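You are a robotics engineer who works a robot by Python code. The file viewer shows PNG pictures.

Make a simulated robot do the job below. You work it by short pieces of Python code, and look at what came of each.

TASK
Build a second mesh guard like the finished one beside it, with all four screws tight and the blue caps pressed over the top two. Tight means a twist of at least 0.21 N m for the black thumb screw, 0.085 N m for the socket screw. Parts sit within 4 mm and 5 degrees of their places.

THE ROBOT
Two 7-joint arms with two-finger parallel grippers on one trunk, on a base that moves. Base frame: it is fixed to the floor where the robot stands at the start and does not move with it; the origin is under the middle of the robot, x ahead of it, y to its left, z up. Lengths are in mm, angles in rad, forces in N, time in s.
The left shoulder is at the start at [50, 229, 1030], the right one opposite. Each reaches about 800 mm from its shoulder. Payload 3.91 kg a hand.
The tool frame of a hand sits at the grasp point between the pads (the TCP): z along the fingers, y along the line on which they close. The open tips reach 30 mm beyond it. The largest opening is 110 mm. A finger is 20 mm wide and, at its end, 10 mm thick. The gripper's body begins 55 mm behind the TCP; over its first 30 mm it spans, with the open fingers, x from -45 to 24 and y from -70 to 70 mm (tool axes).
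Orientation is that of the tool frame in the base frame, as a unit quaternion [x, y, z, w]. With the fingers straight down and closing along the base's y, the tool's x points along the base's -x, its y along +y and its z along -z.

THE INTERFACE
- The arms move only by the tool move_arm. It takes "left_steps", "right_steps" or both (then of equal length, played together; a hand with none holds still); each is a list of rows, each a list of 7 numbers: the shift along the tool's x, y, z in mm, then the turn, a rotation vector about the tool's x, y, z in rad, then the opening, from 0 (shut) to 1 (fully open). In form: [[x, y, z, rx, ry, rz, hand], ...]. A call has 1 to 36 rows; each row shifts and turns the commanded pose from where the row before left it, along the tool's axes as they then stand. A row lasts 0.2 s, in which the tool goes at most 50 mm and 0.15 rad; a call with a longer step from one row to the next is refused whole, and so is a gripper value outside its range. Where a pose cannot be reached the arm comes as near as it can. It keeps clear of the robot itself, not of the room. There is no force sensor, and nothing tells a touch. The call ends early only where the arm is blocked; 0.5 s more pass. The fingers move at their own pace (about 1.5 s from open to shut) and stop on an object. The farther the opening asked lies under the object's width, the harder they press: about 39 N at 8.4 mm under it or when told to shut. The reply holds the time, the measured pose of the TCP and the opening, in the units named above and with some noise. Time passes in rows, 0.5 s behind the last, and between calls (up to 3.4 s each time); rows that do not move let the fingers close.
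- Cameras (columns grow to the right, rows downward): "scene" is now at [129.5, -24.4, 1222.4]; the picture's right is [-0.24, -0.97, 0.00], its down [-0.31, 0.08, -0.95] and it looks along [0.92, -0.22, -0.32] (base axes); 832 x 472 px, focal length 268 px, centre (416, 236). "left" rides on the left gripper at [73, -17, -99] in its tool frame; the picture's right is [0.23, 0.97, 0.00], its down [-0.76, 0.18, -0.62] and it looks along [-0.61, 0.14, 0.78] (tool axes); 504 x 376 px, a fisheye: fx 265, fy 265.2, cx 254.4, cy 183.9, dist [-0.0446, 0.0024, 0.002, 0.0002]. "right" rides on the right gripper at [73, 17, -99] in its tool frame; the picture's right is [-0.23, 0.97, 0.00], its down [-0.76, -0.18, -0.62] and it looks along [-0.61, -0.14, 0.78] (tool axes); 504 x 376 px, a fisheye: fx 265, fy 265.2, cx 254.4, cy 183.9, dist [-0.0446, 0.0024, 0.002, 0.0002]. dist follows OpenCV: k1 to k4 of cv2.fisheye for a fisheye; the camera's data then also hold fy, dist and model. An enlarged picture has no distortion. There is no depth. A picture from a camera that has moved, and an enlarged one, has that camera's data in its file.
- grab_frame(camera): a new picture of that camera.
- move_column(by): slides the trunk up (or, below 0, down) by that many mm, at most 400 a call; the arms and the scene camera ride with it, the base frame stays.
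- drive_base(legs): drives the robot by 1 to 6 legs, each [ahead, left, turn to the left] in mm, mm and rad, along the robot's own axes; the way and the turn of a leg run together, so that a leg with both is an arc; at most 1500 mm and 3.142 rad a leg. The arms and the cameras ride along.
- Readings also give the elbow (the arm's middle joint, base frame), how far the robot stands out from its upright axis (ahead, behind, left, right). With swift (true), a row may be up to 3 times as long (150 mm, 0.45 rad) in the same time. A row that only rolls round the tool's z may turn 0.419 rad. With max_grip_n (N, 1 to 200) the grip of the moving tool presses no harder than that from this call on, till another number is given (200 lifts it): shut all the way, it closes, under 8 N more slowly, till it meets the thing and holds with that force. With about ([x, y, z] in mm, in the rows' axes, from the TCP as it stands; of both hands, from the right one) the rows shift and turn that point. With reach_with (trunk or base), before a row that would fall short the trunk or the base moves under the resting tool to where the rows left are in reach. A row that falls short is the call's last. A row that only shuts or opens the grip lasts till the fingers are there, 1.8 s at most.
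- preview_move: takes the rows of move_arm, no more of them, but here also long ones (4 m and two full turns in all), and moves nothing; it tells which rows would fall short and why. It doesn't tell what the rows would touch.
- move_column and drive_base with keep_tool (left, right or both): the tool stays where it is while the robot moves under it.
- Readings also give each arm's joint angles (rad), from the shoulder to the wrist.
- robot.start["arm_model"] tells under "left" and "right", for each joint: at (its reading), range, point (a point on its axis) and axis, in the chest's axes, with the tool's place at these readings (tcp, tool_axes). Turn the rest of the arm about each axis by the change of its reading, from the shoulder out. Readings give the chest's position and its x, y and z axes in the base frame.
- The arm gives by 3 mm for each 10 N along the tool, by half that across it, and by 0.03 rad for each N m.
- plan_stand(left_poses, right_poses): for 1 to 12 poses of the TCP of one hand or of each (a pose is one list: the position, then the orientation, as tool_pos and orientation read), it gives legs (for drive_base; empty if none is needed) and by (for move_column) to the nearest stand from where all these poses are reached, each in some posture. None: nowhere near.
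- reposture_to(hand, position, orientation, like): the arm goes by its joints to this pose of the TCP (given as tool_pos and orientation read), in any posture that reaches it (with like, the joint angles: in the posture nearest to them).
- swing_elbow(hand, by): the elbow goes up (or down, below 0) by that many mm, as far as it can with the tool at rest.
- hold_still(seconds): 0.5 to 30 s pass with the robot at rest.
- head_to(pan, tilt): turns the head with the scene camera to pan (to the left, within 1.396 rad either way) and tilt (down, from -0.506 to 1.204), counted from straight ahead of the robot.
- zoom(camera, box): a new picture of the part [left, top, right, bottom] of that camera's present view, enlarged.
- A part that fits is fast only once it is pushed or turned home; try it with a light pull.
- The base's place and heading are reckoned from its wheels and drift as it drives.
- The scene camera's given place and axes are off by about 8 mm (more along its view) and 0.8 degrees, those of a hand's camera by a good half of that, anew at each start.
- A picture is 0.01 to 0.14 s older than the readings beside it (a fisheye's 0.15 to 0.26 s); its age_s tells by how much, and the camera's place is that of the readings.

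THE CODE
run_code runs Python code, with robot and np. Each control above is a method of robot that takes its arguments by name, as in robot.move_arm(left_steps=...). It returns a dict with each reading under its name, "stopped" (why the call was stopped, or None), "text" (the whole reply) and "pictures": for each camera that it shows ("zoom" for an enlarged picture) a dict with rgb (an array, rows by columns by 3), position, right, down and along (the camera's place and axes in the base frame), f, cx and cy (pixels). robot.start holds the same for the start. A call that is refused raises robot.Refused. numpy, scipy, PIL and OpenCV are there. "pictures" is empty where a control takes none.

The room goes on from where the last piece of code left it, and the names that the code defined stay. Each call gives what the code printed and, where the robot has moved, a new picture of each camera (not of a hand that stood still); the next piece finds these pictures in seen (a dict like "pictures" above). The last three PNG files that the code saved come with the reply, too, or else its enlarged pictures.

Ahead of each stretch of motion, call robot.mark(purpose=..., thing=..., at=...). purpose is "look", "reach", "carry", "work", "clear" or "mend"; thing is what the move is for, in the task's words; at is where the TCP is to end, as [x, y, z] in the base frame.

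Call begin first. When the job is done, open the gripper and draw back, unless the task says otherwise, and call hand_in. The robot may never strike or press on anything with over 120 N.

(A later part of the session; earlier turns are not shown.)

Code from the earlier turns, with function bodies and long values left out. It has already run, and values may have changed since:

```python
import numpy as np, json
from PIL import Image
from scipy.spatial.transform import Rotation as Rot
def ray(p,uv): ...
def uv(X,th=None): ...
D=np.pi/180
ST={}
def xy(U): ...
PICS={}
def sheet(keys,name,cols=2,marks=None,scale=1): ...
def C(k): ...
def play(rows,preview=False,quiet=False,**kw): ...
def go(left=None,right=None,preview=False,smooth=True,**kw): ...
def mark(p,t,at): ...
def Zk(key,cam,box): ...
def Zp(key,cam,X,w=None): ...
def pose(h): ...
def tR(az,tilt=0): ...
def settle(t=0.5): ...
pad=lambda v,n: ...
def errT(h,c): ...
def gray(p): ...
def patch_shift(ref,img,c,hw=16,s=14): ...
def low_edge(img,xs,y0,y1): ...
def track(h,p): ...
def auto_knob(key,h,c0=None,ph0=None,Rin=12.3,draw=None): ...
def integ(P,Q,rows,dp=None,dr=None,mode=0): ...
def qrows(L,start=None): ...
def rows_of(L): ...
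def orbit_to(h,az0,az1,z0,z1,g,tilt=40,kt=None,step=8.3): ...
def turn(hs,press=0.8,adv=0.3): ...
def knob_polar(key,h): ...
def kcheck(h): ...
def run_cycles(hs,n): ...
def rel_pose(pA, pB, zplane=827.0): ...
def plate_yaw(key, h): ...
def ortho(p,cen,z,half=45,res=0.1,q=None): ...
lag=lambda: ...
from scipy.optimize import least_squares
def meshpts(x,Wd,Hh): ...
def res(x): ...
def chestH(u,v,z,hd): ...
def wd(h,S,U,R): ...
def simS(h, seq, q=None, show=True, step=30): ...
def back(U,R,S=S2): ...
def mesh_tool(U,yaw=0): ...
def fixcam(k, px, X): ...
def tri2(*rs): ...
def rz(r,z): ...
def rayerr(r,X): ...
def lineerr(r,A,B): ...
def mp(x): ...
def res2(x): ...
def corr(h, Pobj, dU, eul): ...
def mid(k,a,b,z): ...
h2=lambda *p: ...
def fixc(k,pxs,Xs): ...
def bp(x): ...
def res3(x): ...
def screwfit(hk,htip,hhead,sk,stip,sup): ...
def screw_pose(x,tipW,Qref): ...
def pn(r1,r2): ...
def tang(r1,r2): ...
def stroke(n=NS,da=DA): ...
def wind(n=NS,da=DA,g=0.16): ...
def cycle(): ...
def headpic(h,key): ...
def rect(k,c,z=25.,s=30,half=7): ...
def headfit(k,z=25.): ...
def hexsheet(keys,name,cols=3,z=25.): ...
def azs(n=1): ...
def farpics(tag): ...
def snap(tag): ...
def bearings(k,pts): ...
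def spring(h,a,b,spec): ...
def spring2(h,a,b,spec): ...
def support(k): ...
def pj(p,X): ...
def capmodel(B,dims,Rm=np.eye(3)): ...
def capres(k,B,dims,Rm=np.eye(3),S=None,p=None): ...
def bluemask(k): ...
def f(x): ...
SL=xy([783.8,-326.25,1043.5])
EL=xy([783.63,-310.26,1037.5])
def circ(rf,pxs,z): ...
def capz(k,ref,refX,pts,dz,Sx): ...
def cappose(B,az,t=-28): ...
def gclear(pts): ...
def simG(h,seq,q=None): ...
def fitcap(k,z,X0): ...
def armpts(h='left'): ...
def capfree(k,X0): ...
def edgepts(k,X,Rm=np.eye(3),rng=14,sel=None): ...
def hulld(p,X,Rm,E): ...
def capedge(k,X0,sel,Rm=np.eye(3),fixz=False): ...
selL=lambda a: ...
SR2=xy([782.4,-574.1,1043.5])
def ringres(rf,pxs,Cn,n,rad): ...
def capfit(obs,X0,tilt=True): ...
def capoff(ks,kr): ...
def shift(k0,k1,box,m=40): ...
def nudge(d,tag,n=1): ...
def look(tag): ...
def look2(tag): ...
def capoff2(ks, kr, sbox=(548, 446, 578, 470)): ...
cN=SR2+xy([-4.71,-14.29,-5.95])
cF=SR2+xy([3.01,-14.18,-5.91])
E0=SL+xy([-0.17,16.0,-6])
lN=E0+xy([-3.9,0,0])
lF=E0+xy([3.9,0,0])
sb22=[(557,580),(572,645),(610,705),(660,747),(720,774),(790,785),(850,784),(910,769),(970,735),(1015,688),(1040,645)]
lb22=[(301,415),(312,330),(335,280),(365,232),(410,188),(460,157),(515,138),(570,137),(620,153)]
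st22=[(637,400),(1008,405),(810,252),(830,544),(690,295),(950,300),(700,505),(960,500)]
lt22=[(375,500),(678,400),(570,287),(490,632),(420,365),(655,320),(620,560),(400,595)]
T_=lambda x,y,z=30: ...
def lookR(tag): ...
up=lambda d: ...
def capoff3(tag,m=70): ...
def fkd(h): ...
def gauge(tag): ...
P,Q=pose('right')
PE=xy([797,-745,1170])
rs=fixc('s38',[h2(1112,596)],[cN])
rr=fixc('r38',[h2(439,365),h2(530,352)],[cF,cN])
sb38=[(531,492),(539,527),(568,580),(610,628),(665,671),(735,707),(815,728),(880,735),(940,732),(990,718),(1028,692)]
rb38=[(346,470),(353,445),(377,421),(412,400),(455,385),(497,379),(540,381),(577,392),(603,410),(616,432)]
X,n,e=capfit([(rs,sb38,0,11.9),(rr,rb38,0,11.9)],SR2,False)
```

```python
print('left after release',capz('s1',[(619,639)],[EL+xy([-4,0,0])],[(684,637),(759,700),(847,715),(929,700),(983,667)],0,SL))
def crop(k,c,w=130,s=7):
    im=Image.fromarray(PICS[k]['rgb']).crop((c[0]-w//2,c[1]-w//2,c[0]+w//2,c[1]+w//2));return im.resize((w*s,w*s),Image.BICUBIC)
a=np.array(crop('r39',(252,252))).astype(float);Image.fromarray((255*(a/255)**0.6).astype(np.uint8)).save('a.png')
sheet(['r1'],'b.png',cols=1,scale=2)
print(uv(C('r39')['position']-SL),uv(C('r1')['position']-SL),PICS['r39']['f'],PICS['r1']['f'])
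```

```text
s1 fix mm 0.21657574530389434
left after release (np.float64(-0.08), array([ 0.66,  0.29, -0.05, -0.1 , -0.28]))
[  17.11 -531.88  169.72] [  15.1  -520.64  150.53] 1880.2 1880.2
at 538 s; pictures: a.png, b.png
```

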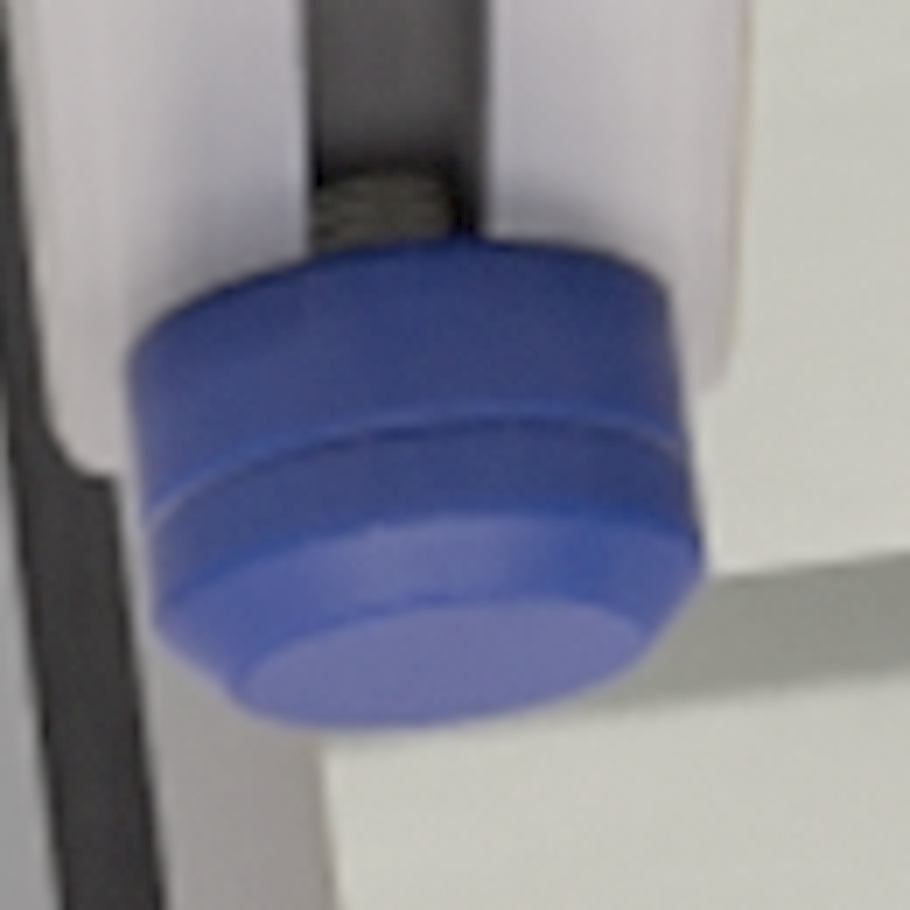

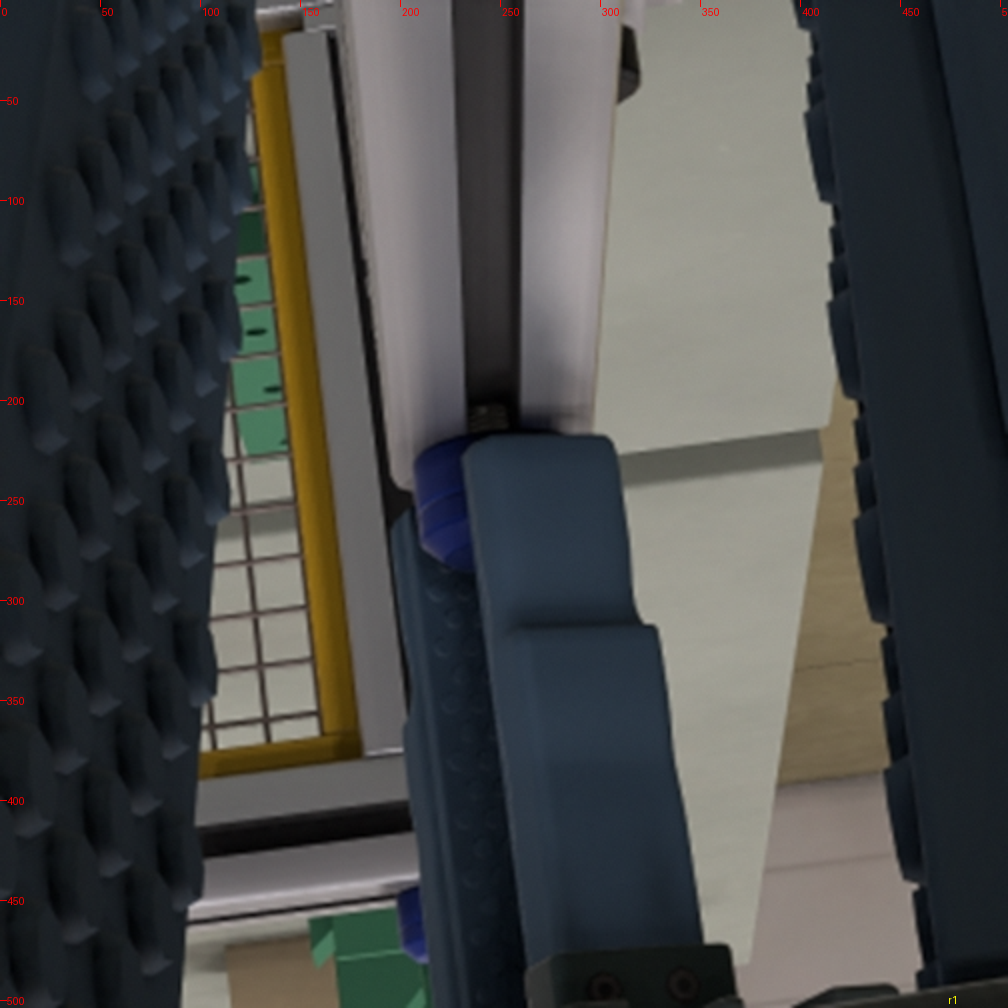

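```python
c7=lambda q:np.array([187+(q[0]+.5)/7-.5,187+(q[1]+.5)/7-.5])
to2=lambda q:tuple((c7(q)+0.25)*2)
p=C('r39');o=p['position']
def rf_of(w):
    Rr=Rot.from_rotvec(p['right']*w[0]+p['down']*w[1]).as_matrix();return lambda q:(o,Rr@ray(p,q)[1])
def f(w):
    rf=rf_of(w);g=lambda q:uv(rz(rf(c7(q)),1037.5)-E0)
    return [g((105,475))[1],(g((305,200))[0]+g((487,200))[0])/2]
w=least_squares(f,[0,0],x_scale=1e-3).x;rr=rf_of(w);print(w*560,uv(rz(rr(c7((105,475))),1037.5)-E0))
rb39=[to2(q) for q in [(130,365),(160,325),(220,290),(300,260),(380,243),(460,238),(550,243),(620,258),(665,288)]]
rt39=[to2(q) for q in [(237,690),(645,632),(440,603),(400,728),(300,637),(560,603),(560,695),(290,722)]]
rs=fixc('s22',[h2(475,554),h2(497,681)],[lF,lN]);rl=fixc('l21',[h2(700,110),h2(759,233)],[lN,lF])
X,n,e=capfit([(rs,sb22,0,11.9),(rl,lb22,0,11.9),(rr,rb39,0,11.9)],SL,False);print('left cap rims',uv(X-SL),e)
X,n,e=capfit([(rs,sb22,0,11.9),(rl,lb22,0,11.9),(rr,rb39,0,11.9),(rs,st22,13.94,8.6),(rl,lt22,13.94,8.6),(rr,rt39,13.94,8.6)],SL,True);print(uv(X-SL),uv(n)/D,e)
print('right latched, scene only',capz('s38',[(1112,596)],[cN],[(568,580),(665,671),(815,728),(940,732),(1028,692)],0,SR2))
ims=[]
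for k,c,w_,s in [('r39',(252,232),70,8),('r38',(243,195),70,8),('r21',(243,195),70,8)]:
    a=np.array(crop(k,c,w_,s)).astype(float);ims.append((255*(a/255)**0.45).astype(np.uint8))
Image.fromarray(np.hstack(ims)).save('a.png')
```

```text
[-0.98  2.04] [13.09 -0.    0.  ]
s22 fix mm 0.8206741355749119
l21 fix mm 1.8213329108978247
left cap rims [-0.36  0.64 -5.61] 0.12801911476196254
[-0.57  0.76 -5.24] [ 1.56 -0.67 57.27] 0.20624168737862117
s38 fix mm 0.4402641587678332
right latched, scene only (np.float64(-0.21), array([-0.09,  0.18, -0.08, -0.08,  0.13]))
at 538 s; pictures: a.png
```

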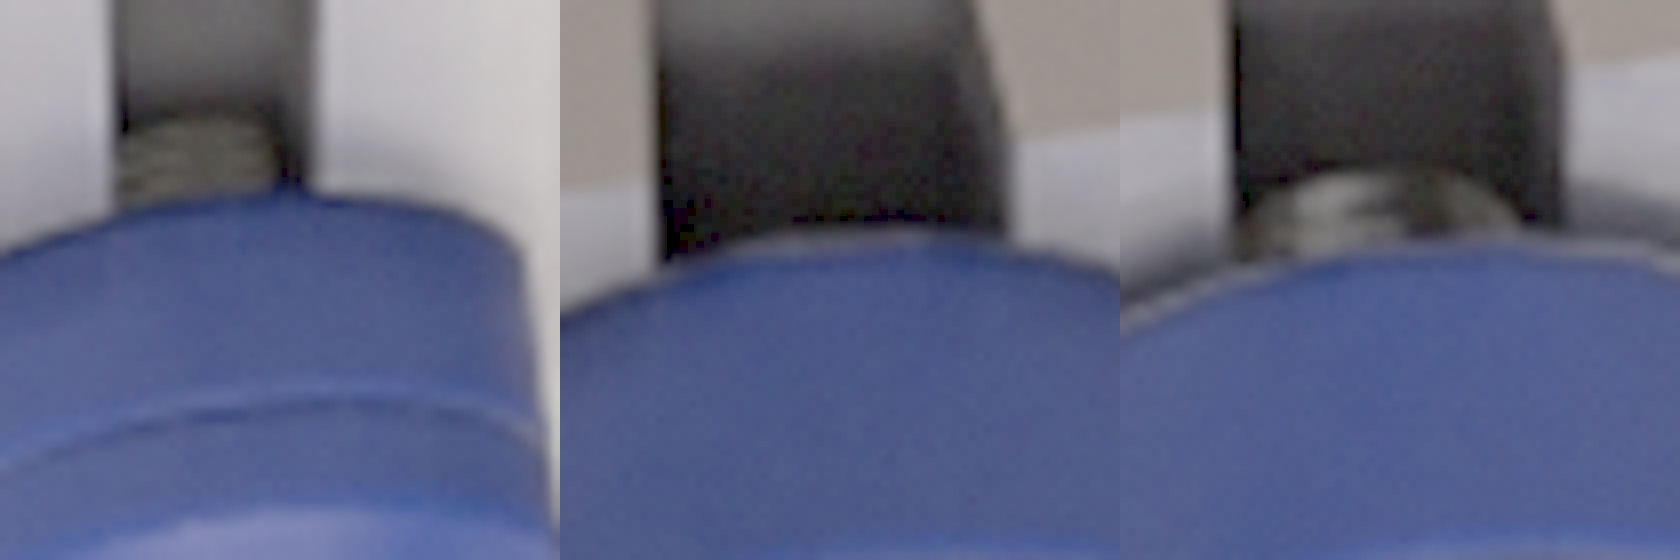

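```python
Zk('f1','scene',[385,215,635,357]);Zk('f2','scene',[80,155,480,382])
sheet(['f1'],'a.png',cols=1,scale=2);sheet(['f2'],'b.png',cols=1,scale=2)
Zk('f3','scene',[385,290,465,335]);Zk('f4','scene',[540,278,620,323]);Zk('f5','scene',[232,330,312,375]);Zk('f6','right',[205,0,285,60])
sheet(['f3','f4','f5','f6'],'c.png',cols=2)
for h in ['left','right']: print(h,uv(pose(h)[0]),ST[h+'_finger_gap'])
```

```text
left [ 781.29 -380.82 1188.27] 109.8
right [ 797.16 -745.27 1168.68] 109.9
at 538 s; pictures: a.png, b.png, c.png
```

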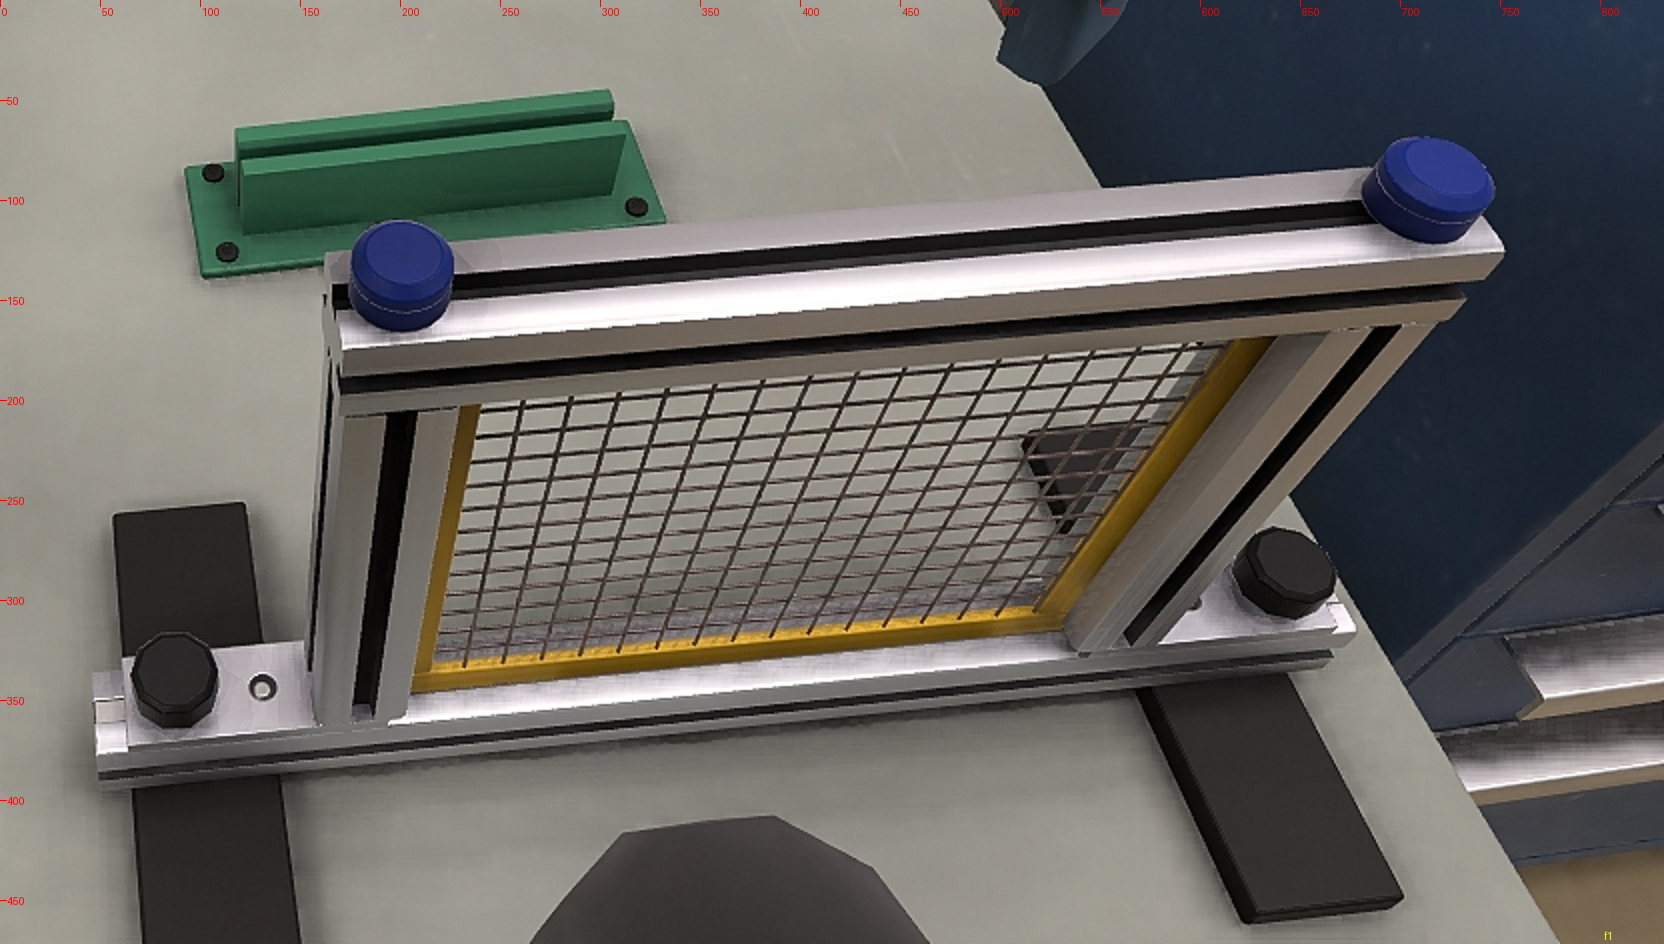

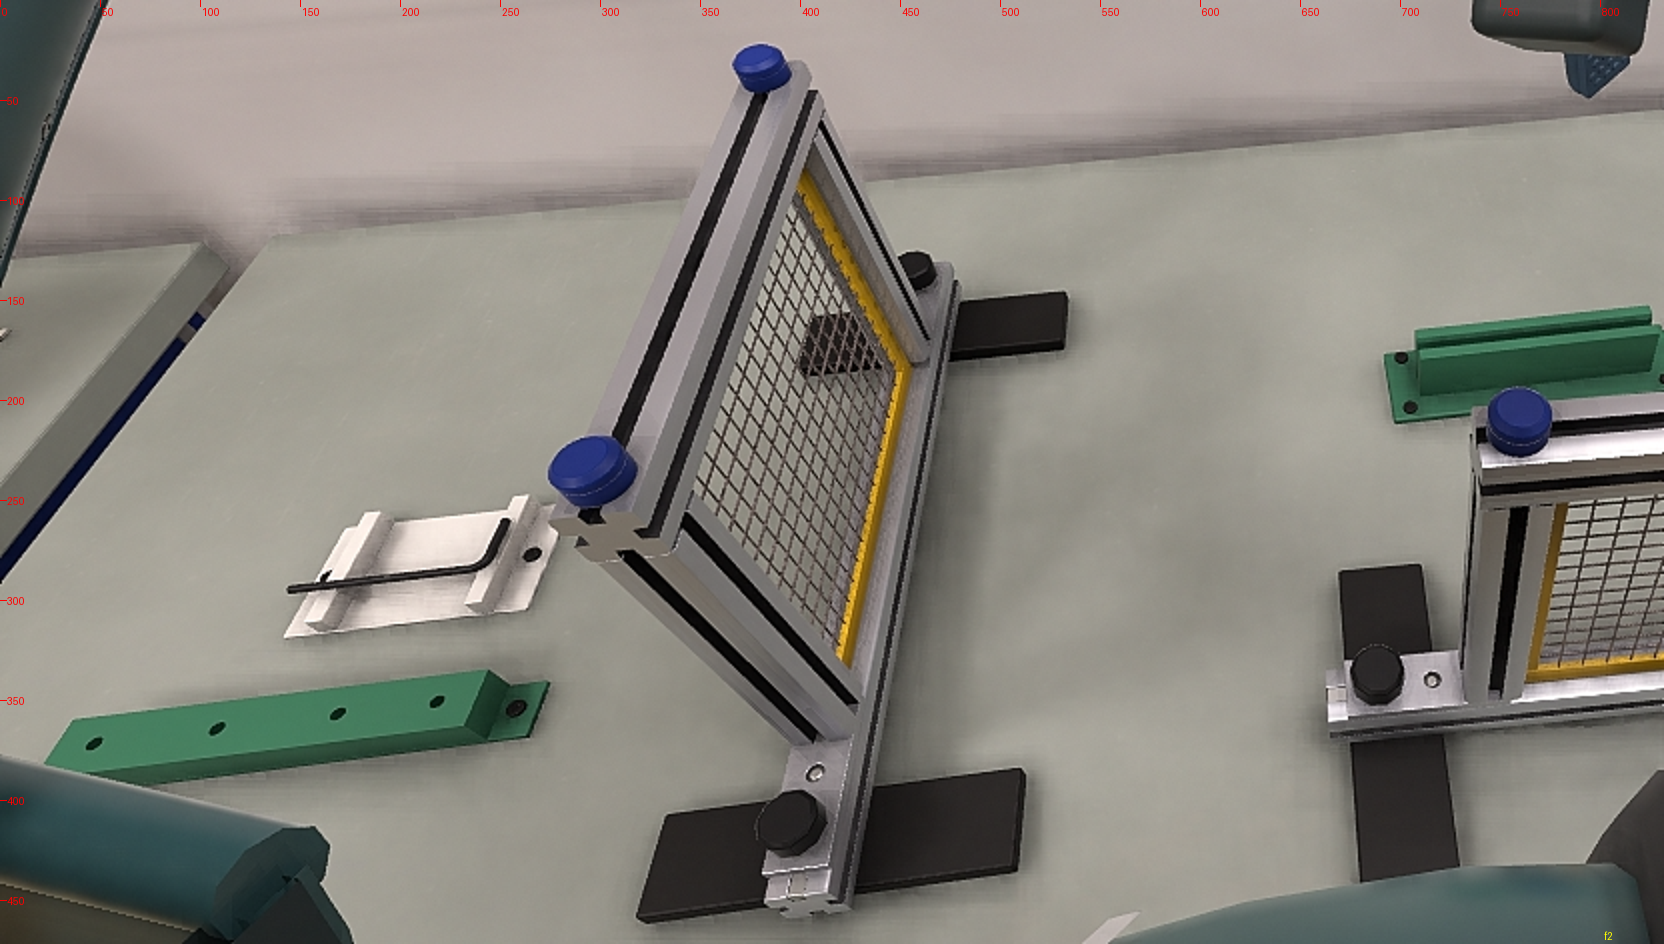

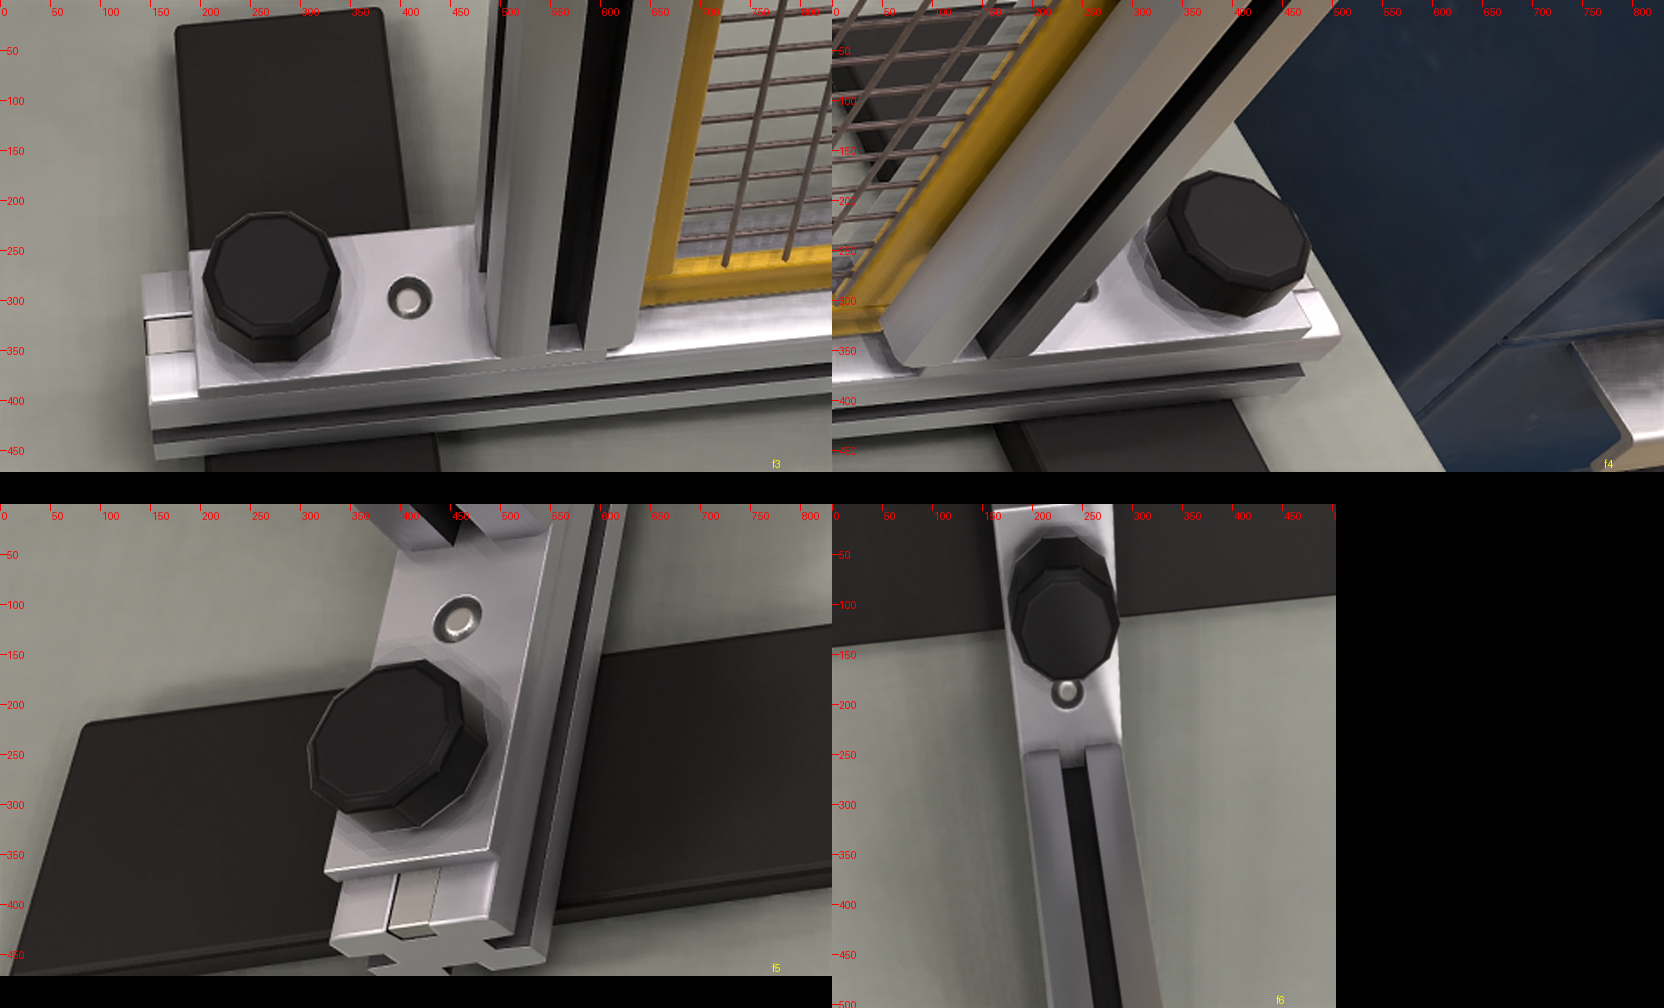

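Request:
hand_in()

```text
Handed in.
```

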